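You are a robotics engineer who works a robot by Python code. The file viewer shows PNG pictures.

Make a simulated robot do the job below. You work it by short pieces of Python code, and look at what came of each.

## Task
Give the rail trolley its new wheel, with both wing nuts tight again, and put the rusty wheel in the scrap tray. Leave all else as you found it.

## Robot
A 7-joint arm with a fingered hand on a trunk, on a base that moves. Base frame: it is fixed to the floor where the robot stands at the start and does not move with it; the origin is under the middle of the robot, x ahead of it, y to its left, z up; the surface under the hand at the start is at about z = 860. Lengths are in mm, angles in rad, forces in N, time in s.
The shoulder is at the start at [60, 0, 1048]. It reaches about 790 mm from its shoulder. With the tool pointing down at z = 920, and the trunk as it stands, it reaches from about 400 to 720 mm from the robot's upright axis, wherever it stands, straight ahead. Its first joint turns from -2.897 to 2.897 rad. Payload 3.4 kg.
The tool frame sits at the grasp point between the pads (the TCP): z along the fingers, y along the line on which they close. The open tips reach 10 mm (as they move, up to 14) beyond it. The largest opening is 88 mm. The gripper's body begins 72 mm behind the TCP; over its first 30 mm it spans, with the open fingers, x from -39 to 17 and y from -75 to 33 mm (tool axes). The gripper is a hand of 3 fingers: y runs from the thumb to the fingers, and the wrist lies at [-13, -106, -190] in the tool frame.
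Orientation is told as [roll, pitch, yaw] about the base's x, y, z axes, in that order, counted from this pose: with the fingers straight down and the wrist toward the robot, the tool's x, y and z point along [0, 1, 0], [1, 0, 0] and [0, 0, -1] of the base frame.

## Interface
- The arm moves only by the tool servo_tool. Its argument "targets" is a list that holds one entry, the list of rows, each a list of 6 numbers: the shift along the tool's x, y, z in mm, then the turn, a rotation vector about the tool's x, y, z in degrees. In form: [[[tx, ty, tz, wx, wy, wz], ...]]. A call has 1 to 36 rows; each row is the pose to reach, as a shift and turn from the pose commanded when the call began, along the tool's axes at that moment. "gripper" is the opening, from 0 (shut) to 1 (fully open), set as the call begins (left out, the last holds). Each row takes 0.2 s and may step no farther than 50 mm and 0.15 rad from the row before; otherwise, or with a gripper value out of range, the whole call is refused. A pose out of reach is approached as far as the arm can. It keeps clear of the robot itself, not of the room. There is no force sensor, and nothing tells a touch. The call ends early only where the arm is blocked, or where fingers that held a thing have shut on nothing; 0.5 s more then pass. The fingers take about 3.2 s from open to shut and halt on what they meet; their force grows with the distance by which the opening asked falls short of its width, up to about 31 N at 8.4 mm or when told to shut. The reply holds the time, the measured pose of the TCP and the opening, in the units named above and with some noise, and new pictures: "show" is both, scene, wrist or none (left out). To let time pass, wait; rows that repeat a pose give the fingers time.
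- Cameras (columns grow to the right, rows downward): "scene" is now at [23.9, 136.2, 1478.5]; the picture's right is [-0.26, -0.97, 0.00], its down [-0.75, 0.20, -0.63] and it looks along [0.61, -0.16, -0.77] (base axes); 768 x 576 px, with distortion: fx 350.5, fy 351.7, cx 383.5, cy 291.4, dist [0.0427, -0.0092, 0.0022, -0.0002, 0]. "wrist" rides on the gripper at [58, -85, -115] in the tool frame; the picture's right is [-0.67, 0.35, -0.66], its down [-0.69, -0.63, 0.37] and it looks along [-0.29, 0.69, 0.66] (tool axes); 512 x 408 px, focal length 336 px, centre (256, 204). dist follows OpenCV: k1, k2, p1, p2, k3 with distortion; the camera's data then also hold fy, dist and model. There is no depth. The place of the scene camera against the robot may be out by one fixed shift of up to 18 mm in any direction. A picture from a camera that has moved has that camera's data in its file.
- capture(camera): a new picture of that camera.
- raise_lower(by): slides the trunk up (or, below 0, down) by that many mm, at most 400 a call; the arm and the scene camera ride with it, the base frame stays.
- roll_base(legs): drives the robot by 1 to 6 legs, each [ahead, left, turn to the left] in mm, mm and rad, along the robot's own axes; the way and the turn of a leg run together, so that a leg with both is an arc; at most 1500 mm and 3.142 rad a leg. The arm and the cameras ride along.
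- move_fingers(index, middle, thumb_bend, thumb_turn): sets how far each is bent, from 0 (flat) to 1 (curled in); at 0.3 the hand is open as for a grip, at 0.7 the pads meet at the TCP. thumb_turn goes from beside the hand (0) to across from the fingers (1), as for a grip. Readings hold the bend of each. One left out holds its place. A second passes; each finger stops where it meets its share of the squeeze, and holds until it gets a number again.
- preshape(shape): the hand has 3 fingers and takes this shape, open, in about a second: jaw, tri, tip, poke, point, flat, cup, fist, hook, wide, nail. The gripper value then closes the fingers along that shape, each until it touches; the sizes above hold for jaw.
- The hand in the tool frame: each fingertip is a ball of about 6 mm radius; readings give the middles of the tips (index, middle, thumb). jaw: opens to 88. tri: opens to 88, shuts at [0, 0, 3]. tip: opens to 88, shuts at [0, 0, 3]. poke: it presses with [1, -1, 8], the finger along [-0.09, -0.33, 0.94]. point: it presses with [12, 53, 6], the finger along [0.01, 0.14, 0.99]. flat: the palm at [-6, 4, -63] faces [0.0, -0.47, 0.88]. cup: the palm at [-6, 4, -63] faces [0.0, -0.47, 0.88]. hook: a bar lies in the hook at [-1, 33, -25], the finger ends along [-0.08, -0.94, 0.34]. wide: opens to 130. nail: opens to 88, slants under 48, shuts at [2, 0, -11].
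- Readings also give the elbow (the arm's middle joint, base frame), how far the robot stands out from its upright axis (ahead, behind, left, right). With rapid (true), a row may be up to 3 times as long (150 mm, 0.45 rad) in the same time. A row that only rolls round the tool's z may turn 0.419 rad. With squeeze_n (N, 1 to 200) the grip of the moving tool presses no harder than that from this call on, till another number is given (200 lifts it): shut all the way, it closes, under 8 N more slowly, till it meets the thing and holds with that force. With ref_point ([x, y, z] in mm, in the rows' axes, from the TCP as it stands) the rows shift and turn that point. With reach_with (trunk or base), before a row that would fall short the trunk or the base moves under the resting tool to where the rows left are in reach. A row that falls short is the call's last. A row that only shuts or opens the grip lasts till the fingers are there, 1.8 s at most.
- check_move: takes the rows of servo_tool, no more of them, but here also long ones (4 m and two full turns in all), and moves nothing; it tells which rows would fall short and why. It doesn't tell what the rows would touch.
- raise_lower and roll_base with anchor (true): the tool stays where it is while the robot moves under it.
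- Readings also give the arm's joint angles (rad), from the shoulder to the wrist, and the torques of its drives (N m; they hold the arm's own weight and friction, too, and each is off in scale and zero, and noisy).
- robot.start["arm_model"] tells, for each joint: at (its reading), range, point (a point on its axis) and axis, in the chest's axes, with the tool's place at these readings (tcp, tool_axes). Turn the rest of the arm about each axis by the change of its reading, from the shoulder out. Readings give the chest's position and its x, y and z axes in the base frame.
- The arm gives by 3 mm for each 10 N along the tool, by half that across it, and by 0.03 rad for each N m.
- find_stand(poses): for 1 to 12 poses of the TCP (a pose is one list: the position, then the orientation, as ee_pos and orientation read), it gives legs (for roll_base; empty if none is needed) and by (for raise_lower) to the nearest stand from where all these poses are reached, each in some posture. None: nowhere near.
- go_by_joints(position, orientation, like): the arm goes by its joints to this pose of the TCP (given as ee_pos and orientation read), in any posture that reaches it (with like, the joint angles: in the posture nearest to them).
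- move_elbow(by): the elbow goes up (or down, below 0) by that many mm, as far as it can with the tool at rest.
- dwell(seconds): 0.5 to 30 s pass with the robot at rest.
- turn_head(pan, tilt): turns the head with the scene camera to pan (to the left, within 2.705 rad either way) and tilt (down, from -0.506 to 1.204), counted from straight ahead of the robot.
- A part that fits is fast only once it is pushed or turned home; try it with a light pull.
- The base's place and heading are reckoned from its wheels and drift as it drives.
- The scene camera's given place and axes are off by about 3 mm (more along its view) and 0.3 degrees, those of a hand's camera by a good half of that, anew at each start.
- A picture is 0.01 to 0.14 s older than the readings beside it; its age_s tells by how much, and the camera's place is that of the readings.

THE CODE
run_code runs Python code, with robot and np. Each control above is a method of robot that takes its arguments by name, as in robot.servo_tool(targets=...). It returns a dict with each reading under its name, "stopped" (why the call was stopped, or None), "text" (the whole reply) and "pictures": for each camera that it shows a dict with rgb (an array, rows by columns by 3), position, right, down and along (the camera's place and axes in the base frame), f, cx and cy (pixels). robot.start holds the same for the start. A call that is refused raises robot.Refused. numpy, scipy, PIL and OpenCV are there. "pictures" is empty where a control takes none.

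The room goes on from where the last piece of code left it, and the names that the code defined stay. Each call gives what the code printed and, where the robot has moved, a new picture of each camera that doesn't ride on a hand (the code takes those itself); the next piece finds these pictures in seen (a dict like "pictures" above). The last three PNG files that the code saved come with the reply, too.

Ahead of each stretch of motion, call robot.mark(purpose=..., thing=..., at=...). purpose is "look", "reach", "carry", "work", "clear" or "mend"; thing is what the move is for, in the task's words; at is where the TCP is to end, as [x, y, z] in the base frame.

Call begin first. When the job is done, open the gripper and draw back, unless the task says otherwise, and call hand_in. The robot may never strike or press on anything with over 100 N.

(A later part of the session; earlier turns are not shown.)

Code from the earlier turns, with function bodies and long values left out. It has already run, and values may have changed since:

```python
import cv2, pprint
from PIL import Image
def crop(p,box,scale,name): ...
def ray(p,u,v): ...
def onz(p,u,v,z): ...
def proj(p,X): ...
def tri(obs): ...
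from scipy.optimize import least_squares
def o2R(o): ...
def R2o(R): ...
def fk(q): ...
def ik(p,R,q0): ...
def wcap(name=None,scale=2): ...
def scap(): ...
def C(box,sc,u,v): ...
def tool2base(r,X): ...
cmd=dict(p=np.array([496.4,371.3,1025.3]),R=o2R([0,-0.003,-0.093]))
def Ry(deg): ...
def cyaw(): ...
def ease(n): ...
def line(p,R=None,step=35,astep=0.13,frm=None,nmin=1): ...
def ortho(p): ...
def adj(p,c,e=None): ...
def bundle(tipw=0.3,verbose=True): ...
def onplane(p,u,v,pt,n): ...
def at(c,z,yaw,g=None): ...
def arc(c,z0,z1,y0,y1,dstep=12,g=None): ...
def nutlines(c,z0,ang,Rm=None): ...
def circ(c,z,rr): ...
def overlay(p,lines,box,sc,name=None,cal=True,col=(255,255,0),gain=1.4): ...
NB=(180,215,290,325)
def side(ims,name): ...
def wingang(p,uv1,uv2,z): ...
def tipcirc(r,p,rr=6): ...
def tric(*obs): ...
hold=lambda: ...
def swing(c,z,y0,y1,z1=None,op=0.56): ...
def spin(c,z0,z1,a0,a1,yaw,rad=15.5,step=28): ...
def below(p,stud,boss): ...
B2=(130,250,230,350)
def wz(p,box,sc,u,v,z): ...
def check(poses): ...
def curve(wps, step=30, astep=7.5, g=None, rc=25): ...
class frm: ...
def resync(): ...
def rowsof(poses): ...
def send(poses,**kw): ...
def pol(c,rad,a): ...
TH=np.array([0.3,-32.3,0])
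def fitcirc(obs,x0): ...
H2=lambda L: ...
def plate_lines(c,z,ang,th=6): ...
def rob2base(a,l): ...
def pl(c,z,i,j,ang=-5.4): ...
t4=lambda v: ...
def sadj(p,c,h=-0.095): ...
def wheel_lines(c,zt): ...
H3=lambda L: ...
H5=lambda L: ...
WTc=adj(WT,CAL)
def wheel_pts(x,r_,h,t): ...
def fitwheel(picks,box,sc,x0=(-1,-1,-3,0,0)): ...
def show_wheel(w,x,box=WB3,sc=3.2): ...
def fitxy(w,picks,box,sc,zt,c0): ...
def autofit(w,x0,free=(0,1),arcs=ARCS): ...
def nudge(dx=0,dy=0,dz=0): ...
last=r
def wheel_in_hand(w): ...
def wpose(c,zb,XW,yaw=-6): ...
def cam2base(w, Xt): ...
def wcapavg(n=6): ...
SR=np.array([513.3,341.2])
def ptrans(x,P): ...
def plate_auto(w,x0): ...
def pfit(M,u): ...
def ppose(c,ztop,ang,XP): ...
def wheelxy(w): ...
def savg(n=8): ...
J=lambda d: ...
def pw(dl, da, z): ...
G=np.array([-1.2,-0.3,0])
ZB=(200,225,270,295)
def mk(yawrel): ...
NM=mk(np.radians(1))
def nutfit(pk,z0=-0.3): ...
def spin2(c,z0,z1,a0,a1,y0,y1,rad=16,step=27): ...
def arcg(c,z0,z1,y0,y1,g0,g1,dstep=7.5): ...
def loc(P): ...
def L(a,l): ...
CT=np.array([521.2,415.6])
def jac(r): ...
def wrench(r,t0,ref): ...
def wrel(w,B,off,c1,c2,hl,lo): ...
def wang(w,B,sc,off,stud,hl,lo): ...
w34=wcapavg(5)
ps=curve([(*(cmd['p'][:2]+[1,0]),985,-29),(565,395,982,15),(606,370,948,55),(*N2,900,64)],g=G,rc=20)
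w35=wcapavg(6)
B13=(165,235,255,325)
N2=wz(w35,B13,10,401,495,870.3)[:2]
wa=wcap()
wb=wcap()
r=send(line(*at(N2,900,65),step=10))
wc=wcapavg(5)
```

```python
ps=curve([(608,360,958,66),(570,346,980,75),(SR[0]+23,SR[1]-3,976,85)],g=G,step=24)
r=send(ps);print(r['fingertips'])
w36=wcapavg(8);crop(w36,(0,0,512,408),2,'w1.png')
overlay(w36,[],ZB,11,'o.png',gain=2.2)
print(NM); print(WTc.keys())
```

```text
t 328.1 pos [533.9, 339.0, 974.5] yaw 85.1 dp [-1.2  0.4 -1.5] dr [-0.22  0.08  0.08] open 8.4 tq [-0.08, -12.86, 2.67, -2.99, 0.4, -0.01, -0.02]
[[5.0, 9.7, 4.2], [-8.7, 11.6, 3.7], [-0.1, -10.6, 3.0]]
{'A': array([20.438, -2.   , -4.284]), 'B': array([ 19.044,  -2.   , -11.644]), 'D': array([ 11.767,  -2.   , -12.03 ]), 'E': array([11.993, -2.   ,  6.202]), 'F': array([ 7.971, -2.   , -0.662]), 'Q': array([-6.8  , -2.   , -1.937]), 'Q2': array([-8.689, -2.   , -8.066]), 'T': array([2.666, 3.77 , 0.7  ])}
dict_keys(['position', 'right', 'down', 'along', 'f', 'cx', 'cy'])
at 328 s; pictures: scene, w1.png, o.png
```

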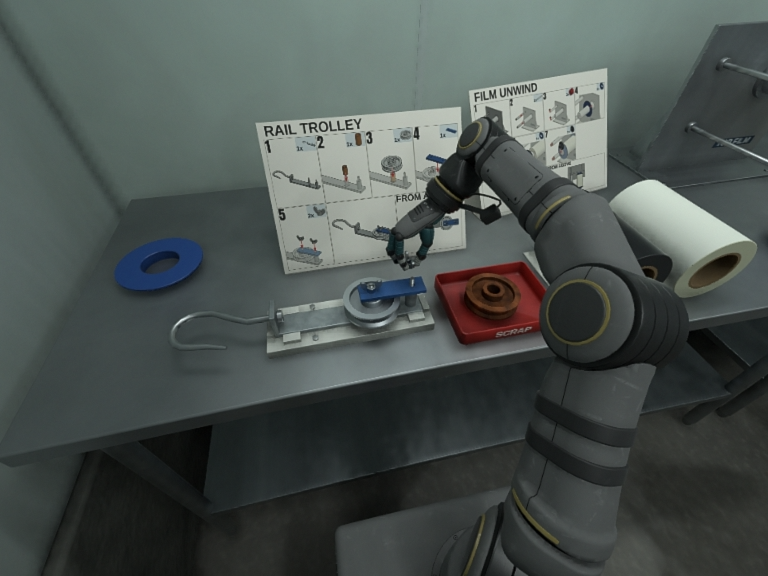

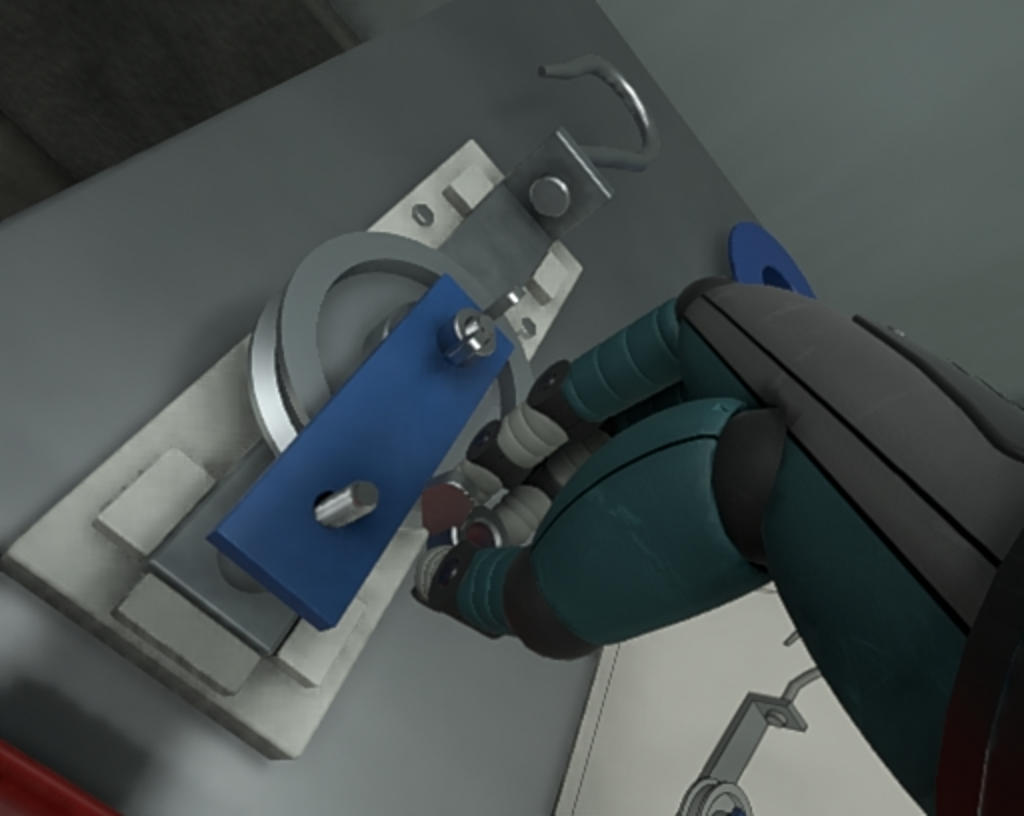

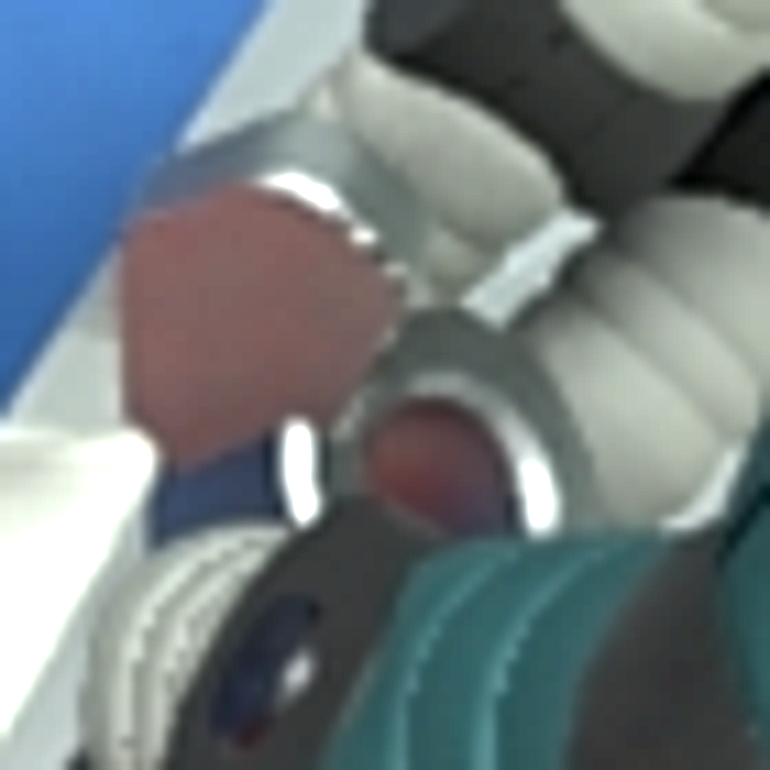

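```python
pk=dict(A=(120,230),B=(268,180),D=(408,286),E=(175,470),F=(328,428),T=(422,397))
y=nutfit(pk)
def nutshow(w,y,name):
    im=overlay(w,[],ZB,11,gain=2.2);t=np.linspace(0,2*np.pi,50)
    for k,v in NM.items():
        uv=(proj(WTc,ptrans(y,[v]))[0]+.5-ZB[:2])*11;cv2.circle(im,tuple(int(a) for a in uv),4,(0,255,0),-1);cv2.putText(im,k,tuple(int(a)+5 for a in uv),0,0.6,(0,255,0),1)
    for rr,h in((8.5,0),(4.6,0.7),(8.5,10.3)):
        uv=(proj(WTc,ptrans(y,np.c_[rr*np.cos(t),rr*np.sin(t),h+0*t]))+.5-ZB[:2])*11;cv2.polylines(im,[uv.astype(np.int32)],False,(255,255,0),1)
    Image.fromarray(im).save(name)
nutshow(w36,y,'o.png')
B14=(150,225,200,275);overlay(w36,[circ(SR,955.4,3.2)],B14,14,'o1.png',gain=2.0)
```

```text
top [-3.48  1.77  0.13] rot [ 6.5 -5.5 -8.6] bottom [-4.55  0.68 10.32] cost 27.6 sd [0.3 0.5 0.6 1.  0.7 1. ]
at 328 s; pictures: o.png, o1.png
```

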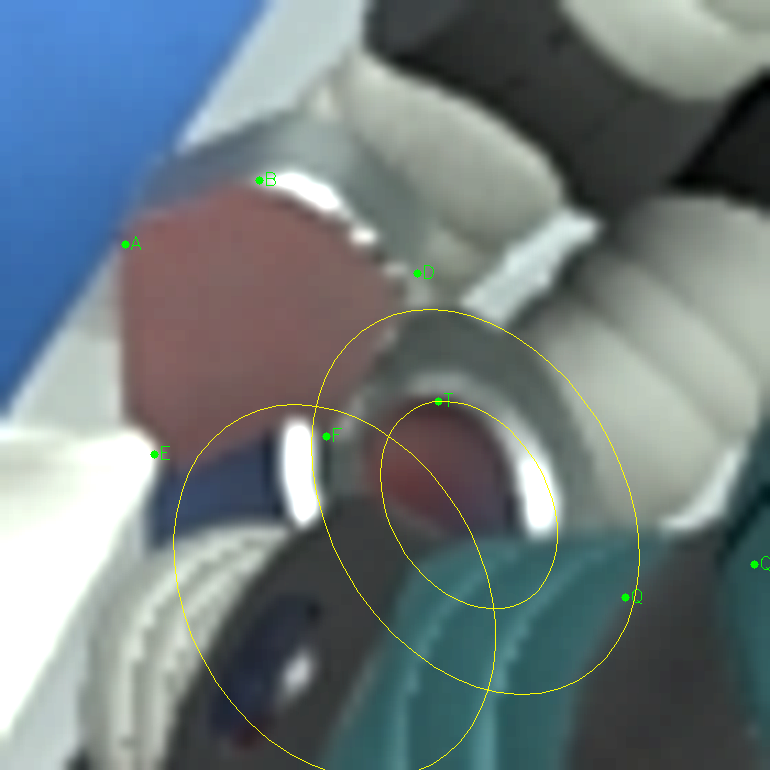

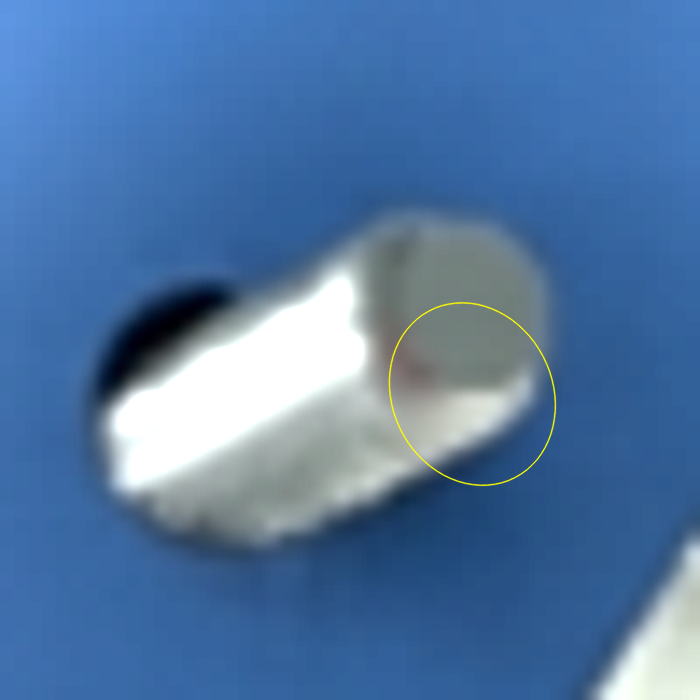

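```python
SRm=wz(w36,B14,14,475,305,955.4);print(SRm, w36['position']-(cmd['p']+cmd['R']@np.array([58,-85,-115])))
side([overlay(wa,[],ZB,10,gain=2.0),overlay(wc,[],ZB,10,gain=2.0)],'o.png')
side([overlay(wb,[],ZB,10,gain=2.0),overlay(w36,[],ZB,10,gain=2.0)],'o1.png')
B15=(215,135,275,195);overlay(w36,[circ(CT,955.4,3.2)],B15,12,'o2.png',gain=2.0)
```

```text
[511.8 344.  955.4] [-1.943  1.318  0.6  ]
at 328 s; pictures: o.png, o1.png, o2.png
```

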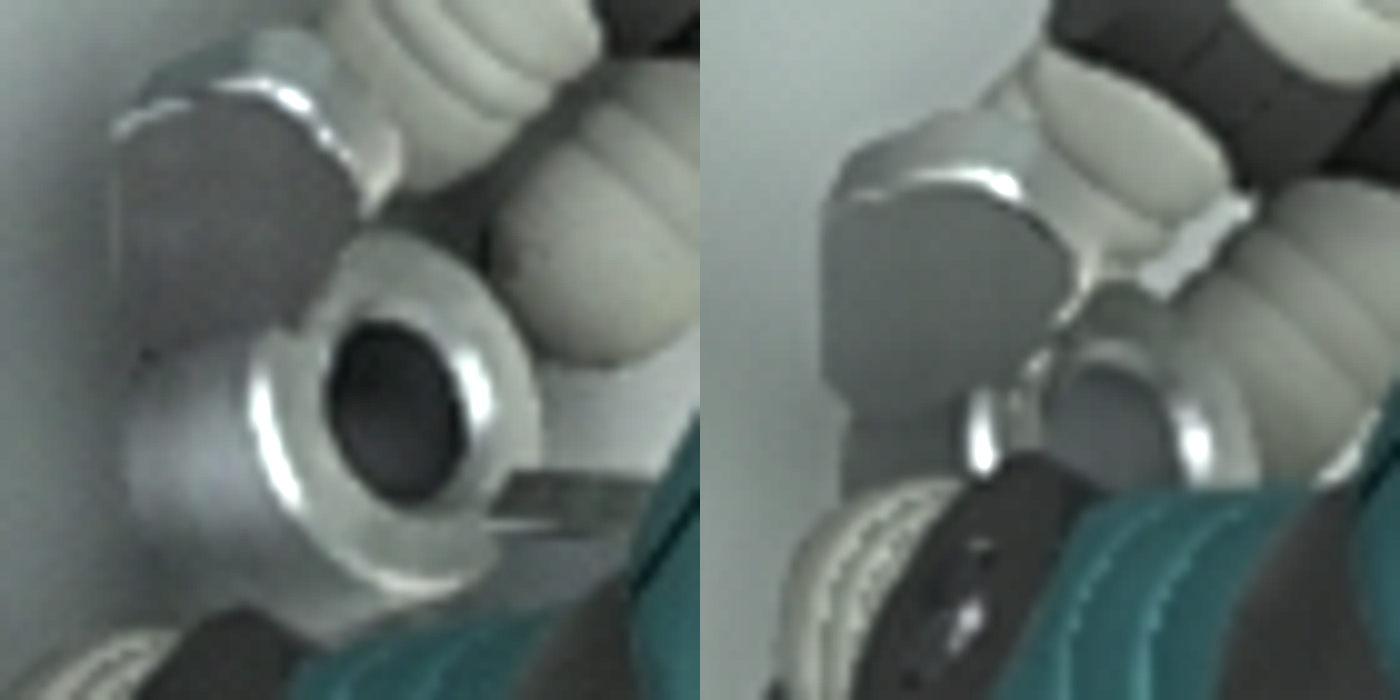

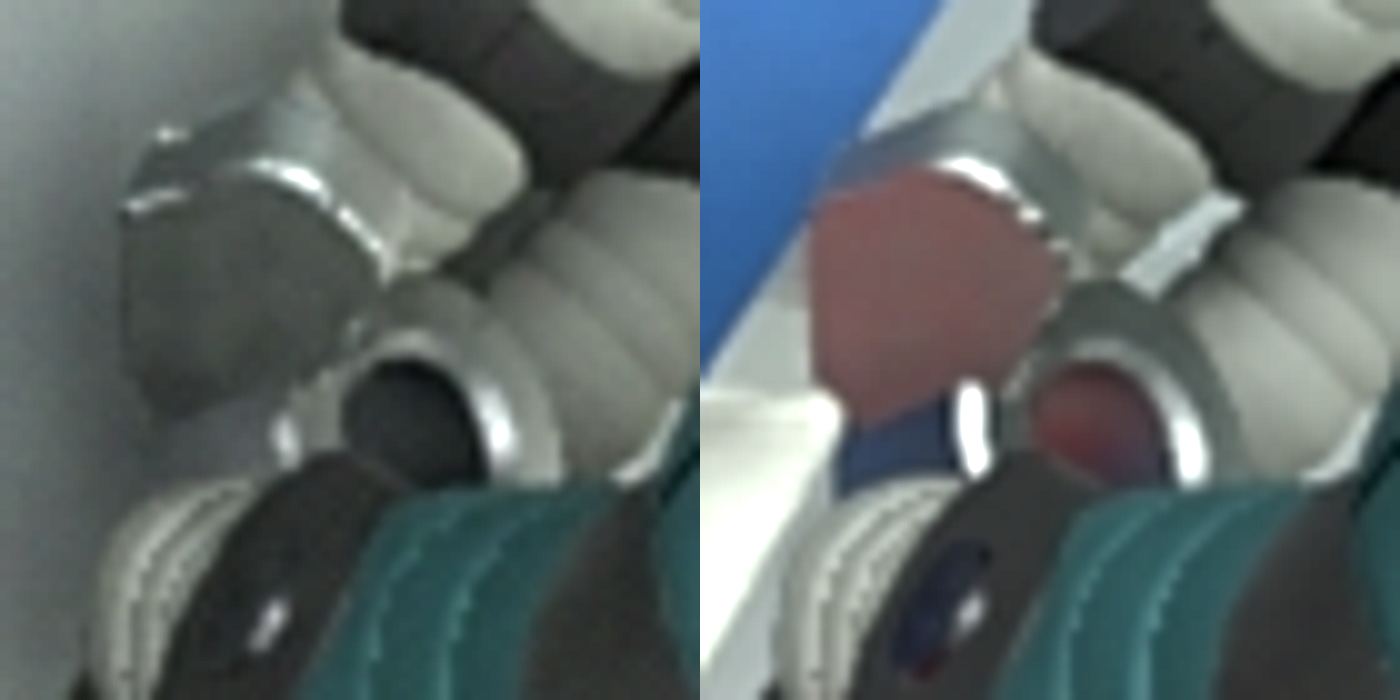

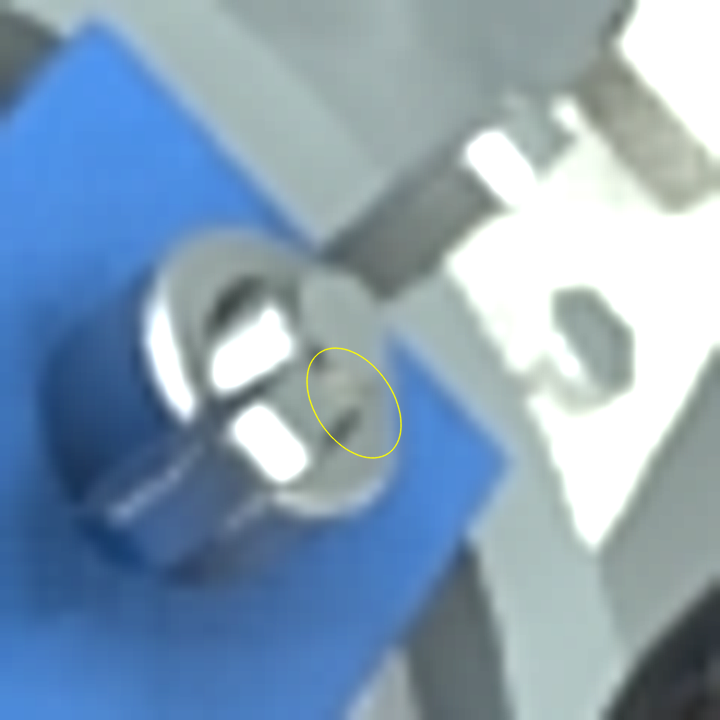

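```python
def tz(uv,z): return onz(WTc,*uv,z)
print('wa',tz(C(ZB,10,398,412),1.0).round(1),'now',[tz(C(ZB,10,400,455),z).round(1) for z in(0,1,2)])
# model points from upright picture
c0=tz(C(ZB,10,398,412),1.0)-[0,0,0.7]
B16=(90,125,270,325);overlay(w36,[],B16,5,'o.png',gain=1.8)
for z in (19,20,21): print(tz(C(B14,14,475,305),z).round(1))
```

```text
wa [-1.2  2.6  1. ] now [array([-1.8,  0.2,  0. ]), array([-2.3,  0.9,  1. ]), array([-2.8,  1.6,  2. ])]
[21.  2. 19.]
[20.7  2.7 20. ]
[20.4  3.3 21. ]
at 328 s; pictures: o.png
```

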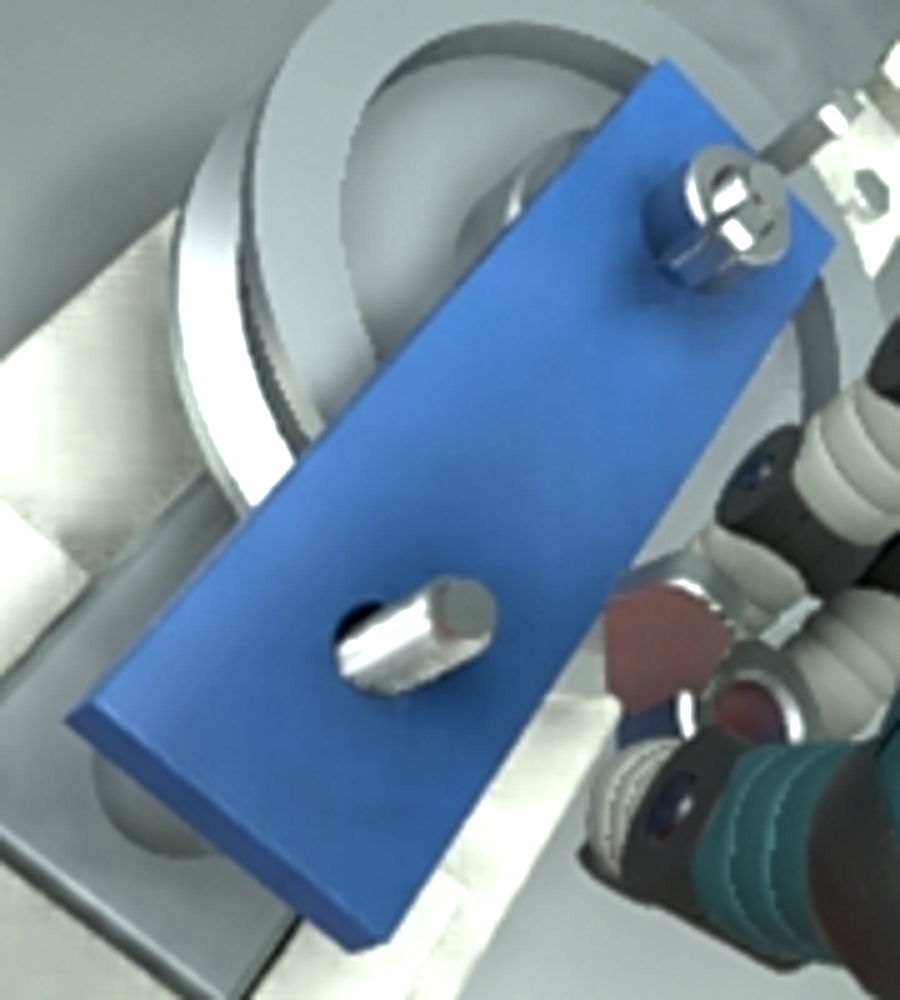

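```python
cs=[C(B16,5,*p) for p in((97,705),(386,940),(836,240),(668,58))]
def pm(x):
    return ptrans(np.r_[x[:3],0,0,x[3]],[(18,-60,0),(-18,-60,0),(-18,60,0),(18,60,0)])
rr=least_squares(lambda x:(proj(WTc,pm(x))-cs).ravel(),[20,40,35,0]);print(rr.x.round(2),rr.fun.round(1))
zs=rr.x[2]-15.9;St=tz(C(B14,14,475,305),zs);print(St)
CR=(cmd['p']+cmd['R']@St);print('commanded frame',CR)
```

```text
[21.26 39.79 35.9   0.01] [-0.5 -0.9  1.   0.6 -0.   0.7 -0.7 -0.1]
[20.696  2.687 20.002]
commanded frame [514.747 343.084 955.998]
at 328 s; pictures: none, as the robot has not moved
```

```python
rel=St[:2]-rr.x[:2];prot=rr.x[3]
CR=np.array([514.2,342.7]);GN2=np.array([-3.0,0.6,0])
r=send(curve([(CR[0]+1,CR[1],974,85),(*CR,968,85)],g=GN2,step=8,rc=5));print(r['fingertips']);T2=np.array(r['joint torques'])
w37=wcapavg(8)
B17=(115,130,305,345);overlay(w37,[],B17,5,'o.png',gain=1.8)
side([overlay(w36,[],ZB,10,gain=2.0),overlay(w37,[],ZB,10,gain=2.0)],'o1.png')
```

```text
t 329.4 pos [510.2, 342.3, 966.9] yaw 85.1 dp [-1.  -0.1 -1.1] dr [-0.22  0.08  0.08] open 8.7 tq [0.62, -12.53, 2.53, -2.8, 0.54, -0.1, -0.02]
[[5.0, 9.7, 4.2], [-8.7, 11.6, 3.7], [-0.1, -10.6, 3.0]]
at 329 s; pictures: scene, o.png, o1.png
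```

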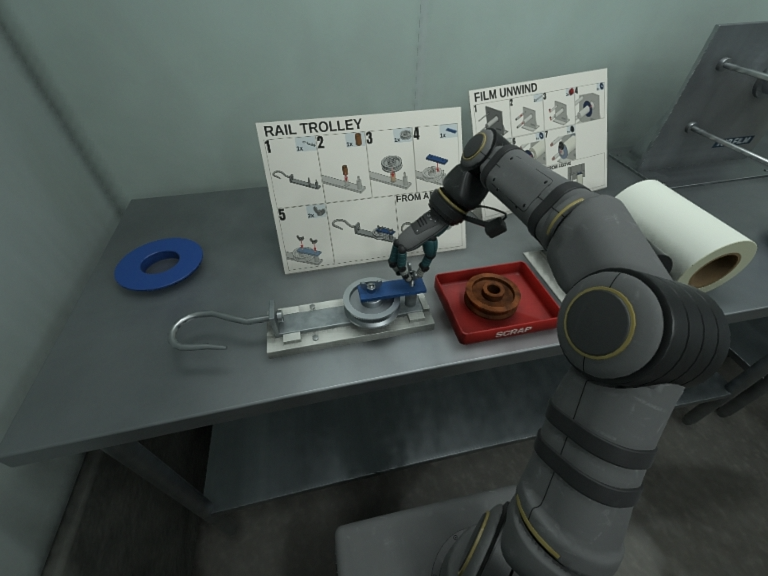

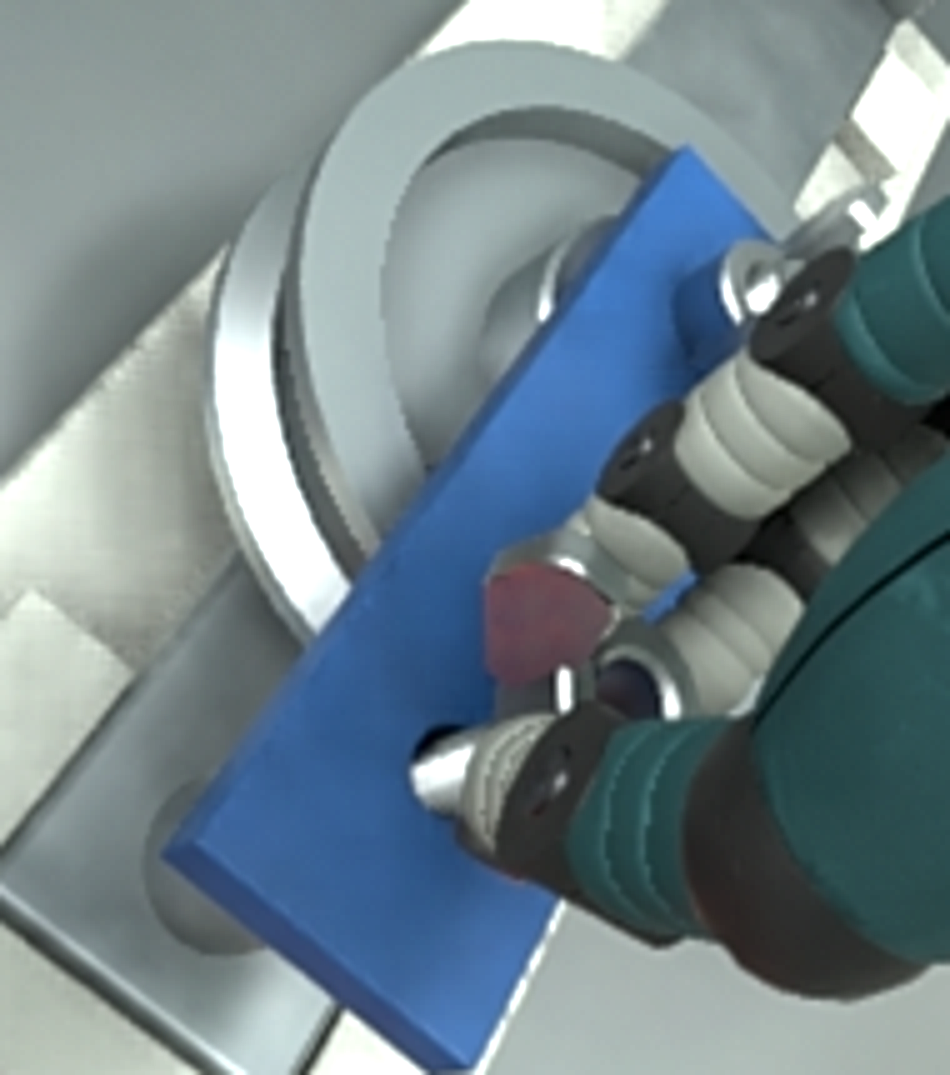

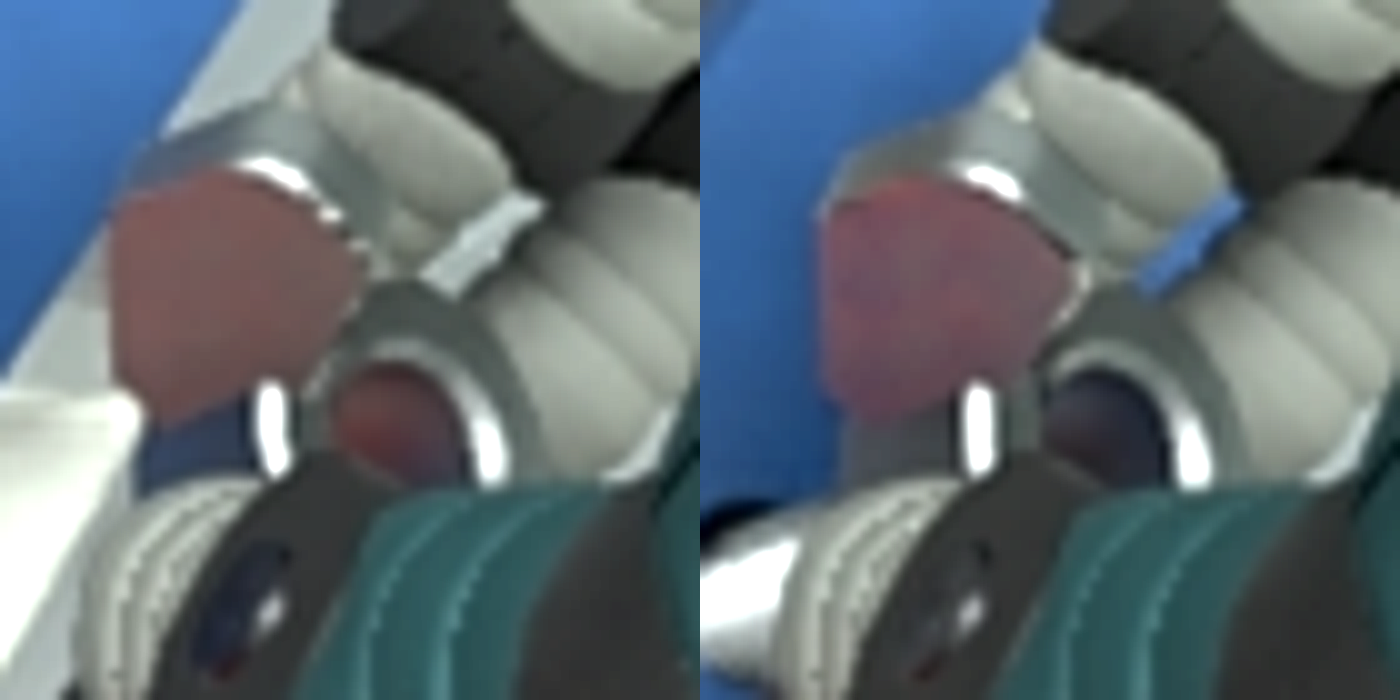

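```python
cs2=[C(B17,5,*p) for p in((196,845),(476,1066),(689,144))]
r1=least_squares(lambda x:(proj(WTc,pm(x))[[0,1,3]]-np.array(cs)[[0,1,3]]).ravel(),[20,40,35,0])
r2=least_squares(lambda x:(proj(WTc,pm(x))[[0,1,3]]-cs2).ravel(),[0,40,28,0]);print(r1.x.round(2),r2.x.round(2),r2.fun.round(1))
S2=St+r2.x[:3]-r1.x[:3]+[37.5*(r2.x[3]-r1.x[3]),0,0];print('stud in tool',S2.round(1))
# stud foot check
print(tz(C(B16,5,338,668),35.9).round(1)-St.round(1),tz(C(B17,5,412,785),S2[2]+15.9).round(1)-S2.round(1))
print('nut',tz(C(ZB,10,408,462),1.0).round(1))
```

```text
[21.05 39.91 36.27  0.01] [-3.08 38.11 29.14  0.02] [ 0.3 -1.1  0.1  1.1 -0.7  0.1]
stud in tool [-3.4  0.9 12.9]
[ 3.3 -5.  15.9] [ 4.2 -4.8 15.9]
nut [-2.8  0.9  1. ]
at 329 s; pictures: none, as the robot has not moved
```

```python
r=send(line(*at(CR,954.6,85,GN2),step=2.6));print(r['fingertips']);print(wrench(r,T2,[*CR,950])[0])
w38=wcapavg(5)
side([overlay(w37,[],ZB,10,gain=2.0),overlay(w38,[],ZB,10,gain=2.0)],'o1.png')
overlay(w38,[],(140,130,330,345),4,'o.png',gain=1.8)
```

```text
t 331.4 pos [511.1, 341.1, 955.0] yaw 85.1 dp [-0.1 -1.3  0.4] dr [-0.22  0.08  0.08] open 7.9 tq [-0.2, -10.73, 2.67, -1.99, 0.36, -0.02, 0.0]
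[[4.7, 9.4, 4.5], [-8.7, 11.5, 3.5], [1.9, -11.1, 2.1]]
[-0.22  1.03 -2.8  -0.01  0.03  0.02]
at 331 s; pictures: scene, o1.png, o.png
```

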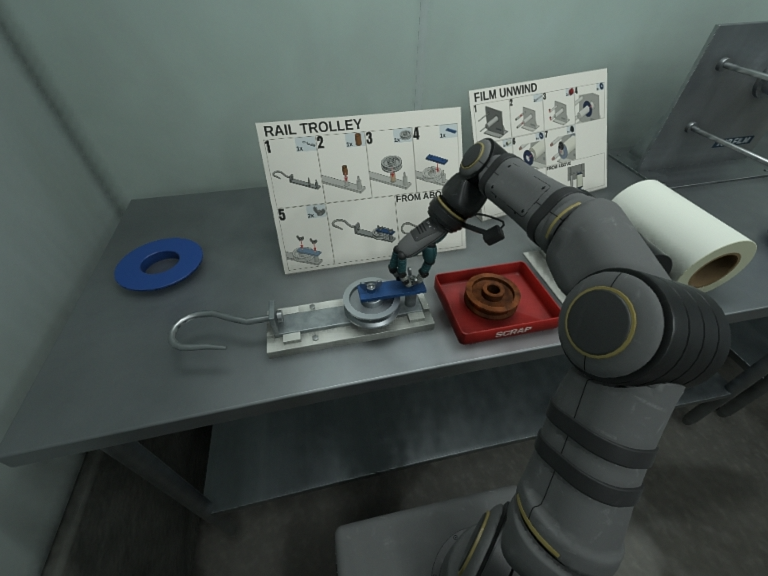

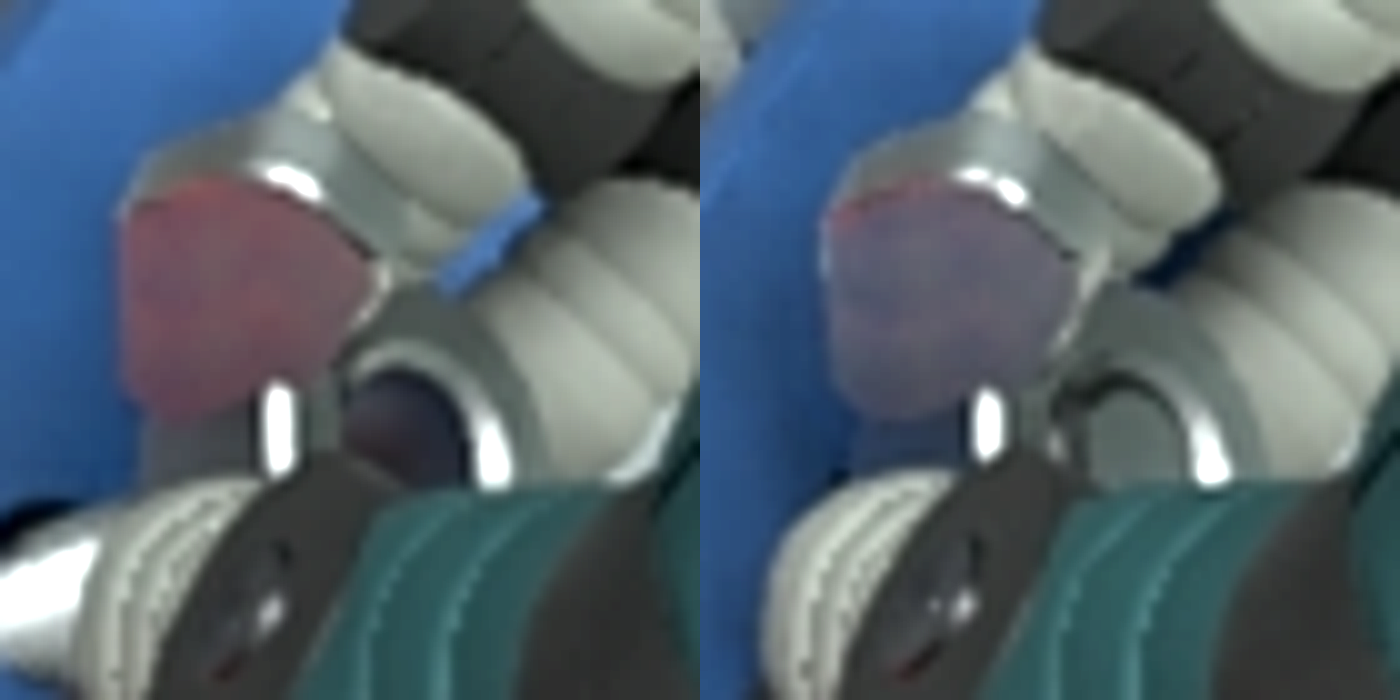

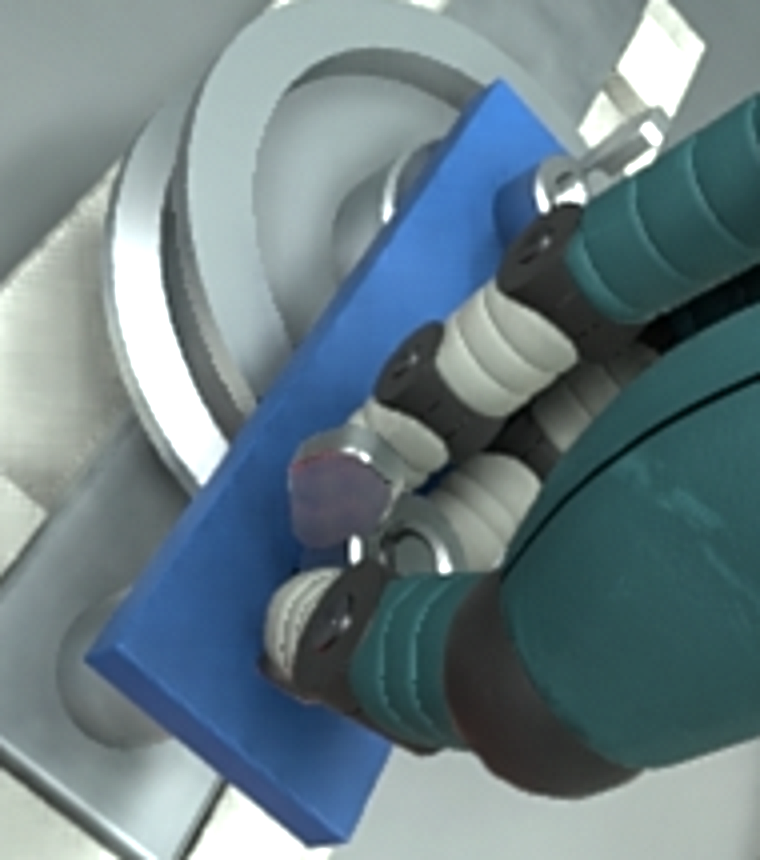

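```python
robot.mark(purpose='work',thing='right wing nut',at=[*CR,953.5])
CR=np.array([514.1,342.2])
r=send(arc(CR,954.2,953.3,85,-25,dstep=7.5,g=GN2));print(r['fingertips'])
w39=wcapavg(3)
r=send(line(*at(CR,957.4,-25,GN2),step=2));print(r['fingertips'])
w40=wcapavg(3)
side([overlay(w39,[],ZB,10,gain=1.6),overlay(w40,[],ZB,10,gain=1.6)],'o1.png')
```

```text
t 335.7 pos [514.5, 345.9, 954.3] yaw -24.8 dp [-0.3  0.7  1. ] dr [ 0.01 -0.51  0.19] open 8.0 tq [0.5, 0.41, -1.14, -2.56, -0.09, -0.18, 0.06]
[[5.0, 9.2, 2.9], [-9.7, 11.0, 2.7], [-1.3, -10.7, 4.2]]
t 336.5 pos [515.3, 345.6, 955.7] yaw -24.8 dp [ 0.5  0.4 -1.7] dr [0.07 0.16 0.19] open 7.9 tq [0.01, 0.87, -2.45, -3.52, -0.2, -0.21, -0.03]
[[4.6, 9.2, 4.4], [-9.8, 11.9, 3.7], [-0.3, -10.2, 3.6]]
at 337 s; pictures: scene, o1.png
```

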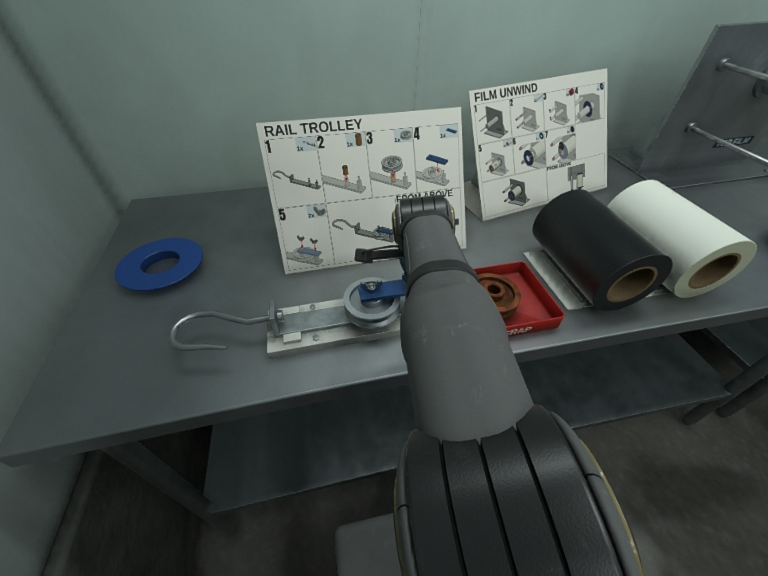

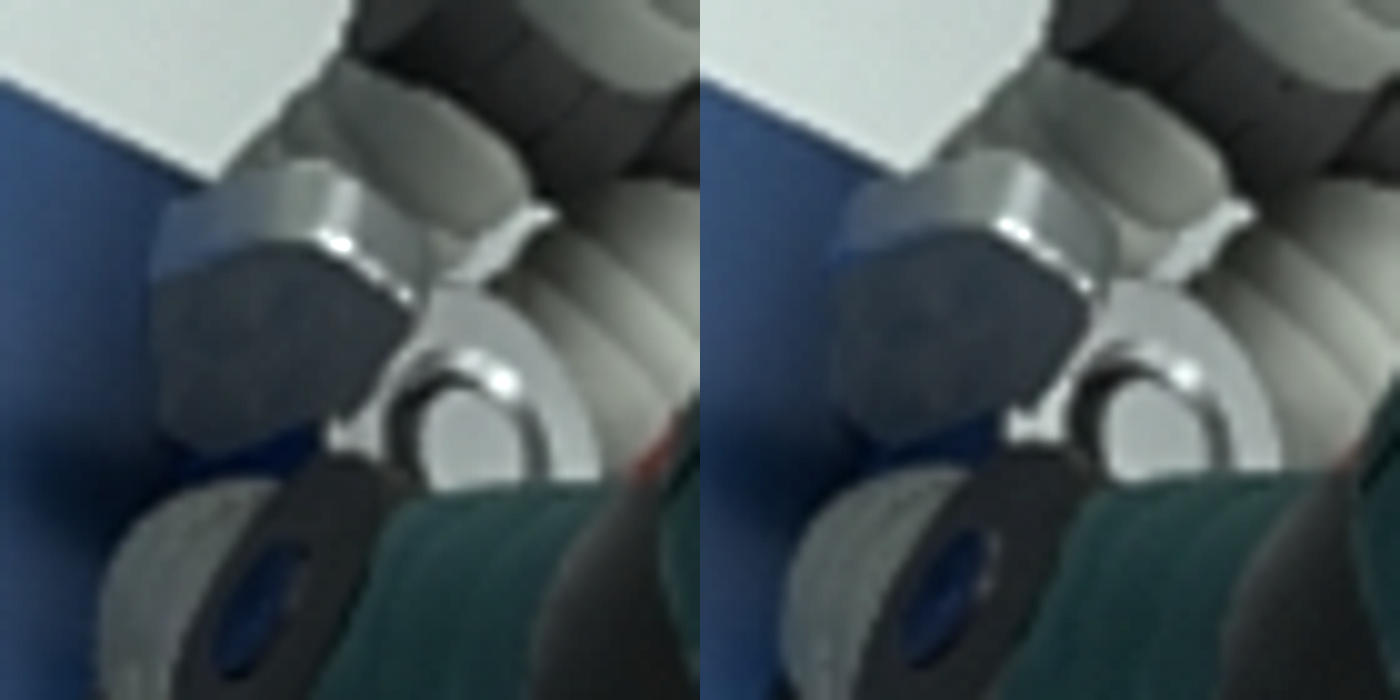

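```python
r=send([at(CR,955.5,-25,GN2)],gripper=0.56,quiet=True)
w41=wcap()
yw=-25;robot.mark(purpose='work',thing='right wing nut',at=[*CR,962])
ps=[at(pol(CR,24,163),961,yw,TH),at(pol(CR,16,163),964.8,yw,TH)]+spin(CR,964.8,962.4,163,-495,yw,rad=16,step=26)
r=send(ps);print(r['fingertips'])
import time;time.sleep(0.5)
wcap();w42=wcapavg(4)
crop(w42,(0,0,512,408),2,'w1.png');overlay(w42,[],B2,9,'o1.png',gain=1.4)
overlay(w41,nutlines(CR,944.7,-10),(150,195,290,335),6,'o0.png',gain=1.4)
```

```text
t 344.0 pos [531.8, 316.1, 962.3] yaw -25.0 dp [-0.1 -0.9 -0.1] dr [0.1  0.08 0.02] open 50.0 tq [-0.68, 0.99, -0.74, -3.1, 0.11, -0.12, -0.01]
[[5.3, 30.2, 3.6], [-9.1, 30.8, 3.0], [-3.6, -32.3, 2.0]]
at 345 s; pictures: scene, w1.png, o1.png, o0.png
```

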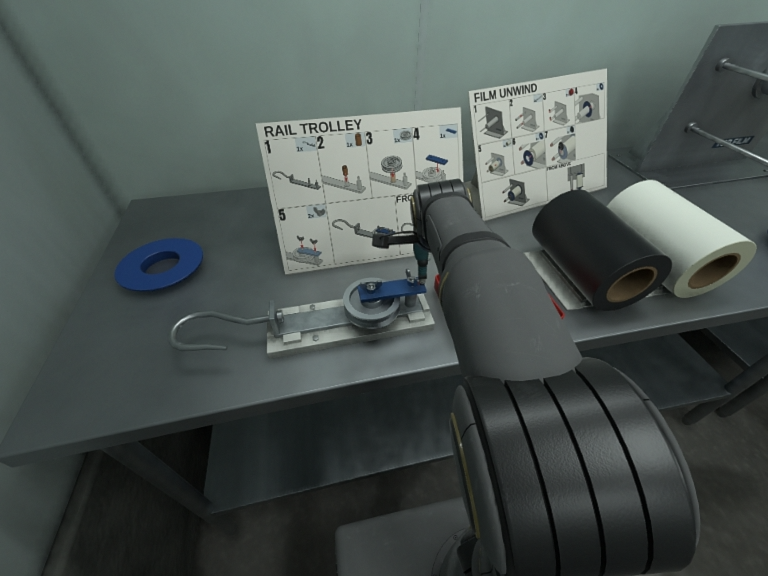

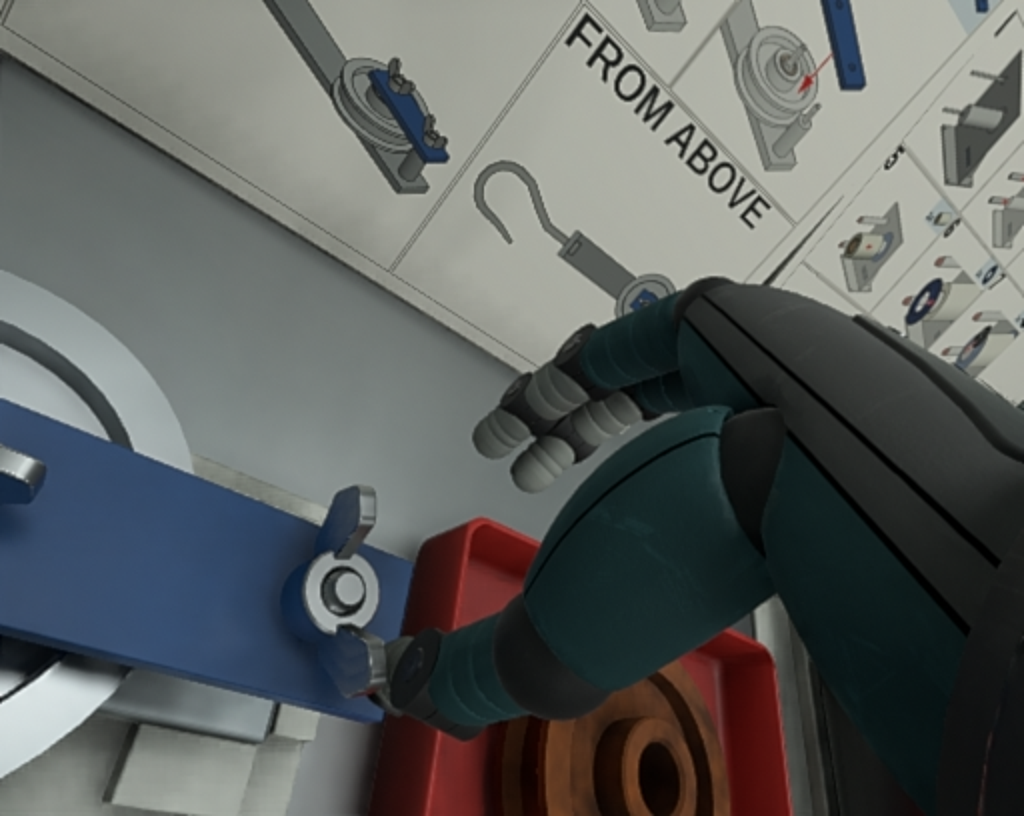

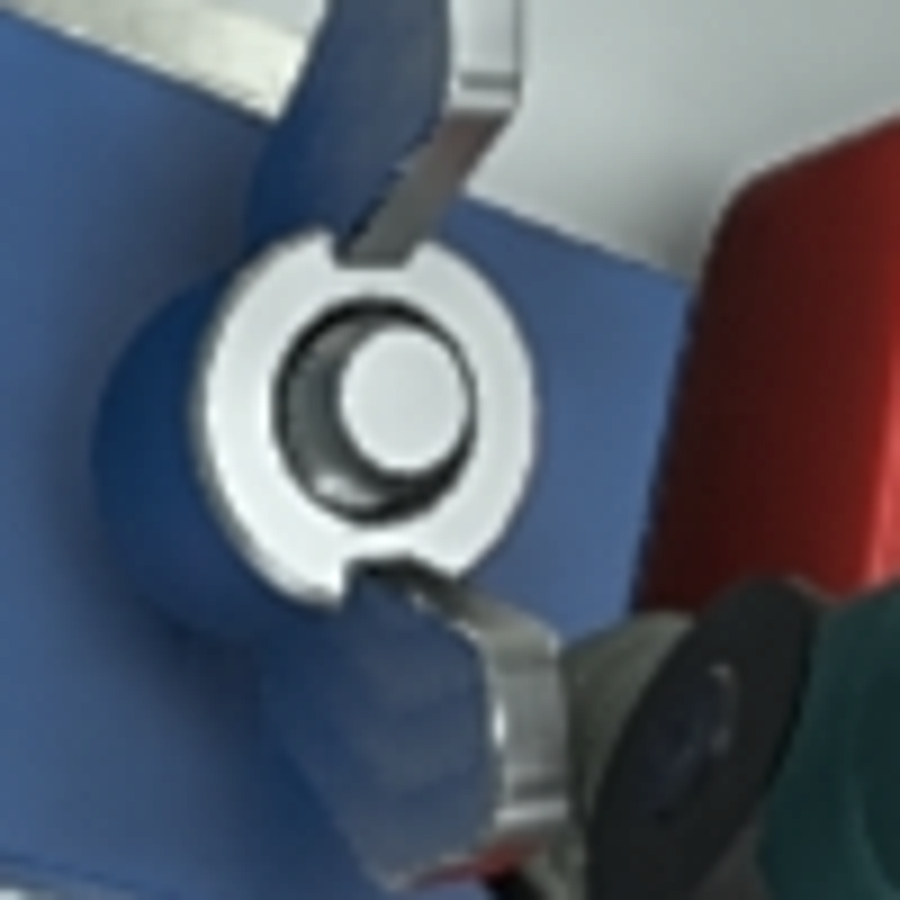

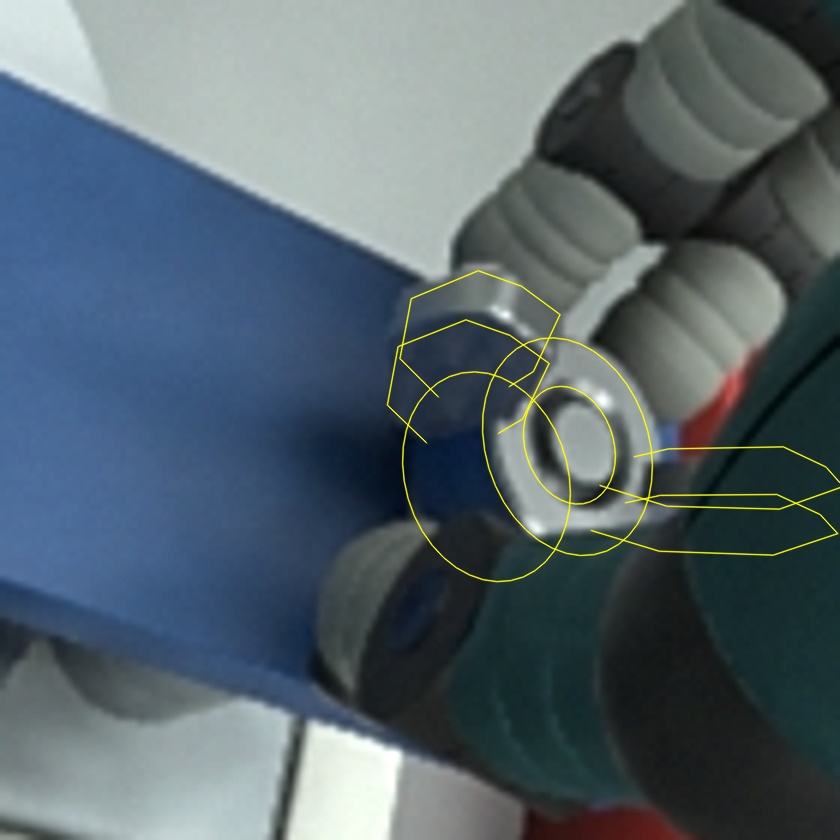

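```python
print(below(w42,C(B2,9,406,399),C(B2,9,376,411)));print(wingang(w42,C(B2,9,487,45),C(B2,9,530,765),964.5))
robot.mark(purpose='work',thing='right wing nut',at=[*CR,959.6])
r=send(spin2(CR,962.4,959.6,-495,-1275,-25,20,step=26));print(r['fingertips'])
time.sleep(0.5);wcap();w43=wcapavg(4)
crop(w43,(0,0,512,408),2,'w1.png')
side([overlay(w43,nutlines(CR,939.9,a),(170,250,270,350),5,gain=2.0) for a in (25,40,55)],'o1.png')
```

```text
(array([513. , 342.2, 955.4]), array([2.73]), array([-0.02, -0.06]))
(np.float64(-76.74513221787323), np.float64(29.857793977033246), array([511.66 , 342.209, 964.5  ]))
t 351.4 pos [528.5, 353.6, 957.8] yaw 20.1 dp [-0.6 -3.5 -1.8] dr [0.01 0.13 0.05] open 54.1 tq [-0.88, 4.33, 1.05, -3.19, 0.77, -0.01, 0.14]
[[5.3, 30.2, 3.6], [-9.1, 30.8, 3.0], [-1.6, -35.3, 3.0]]
at 352 s; pictures: scene, w1.png, o1.png
```

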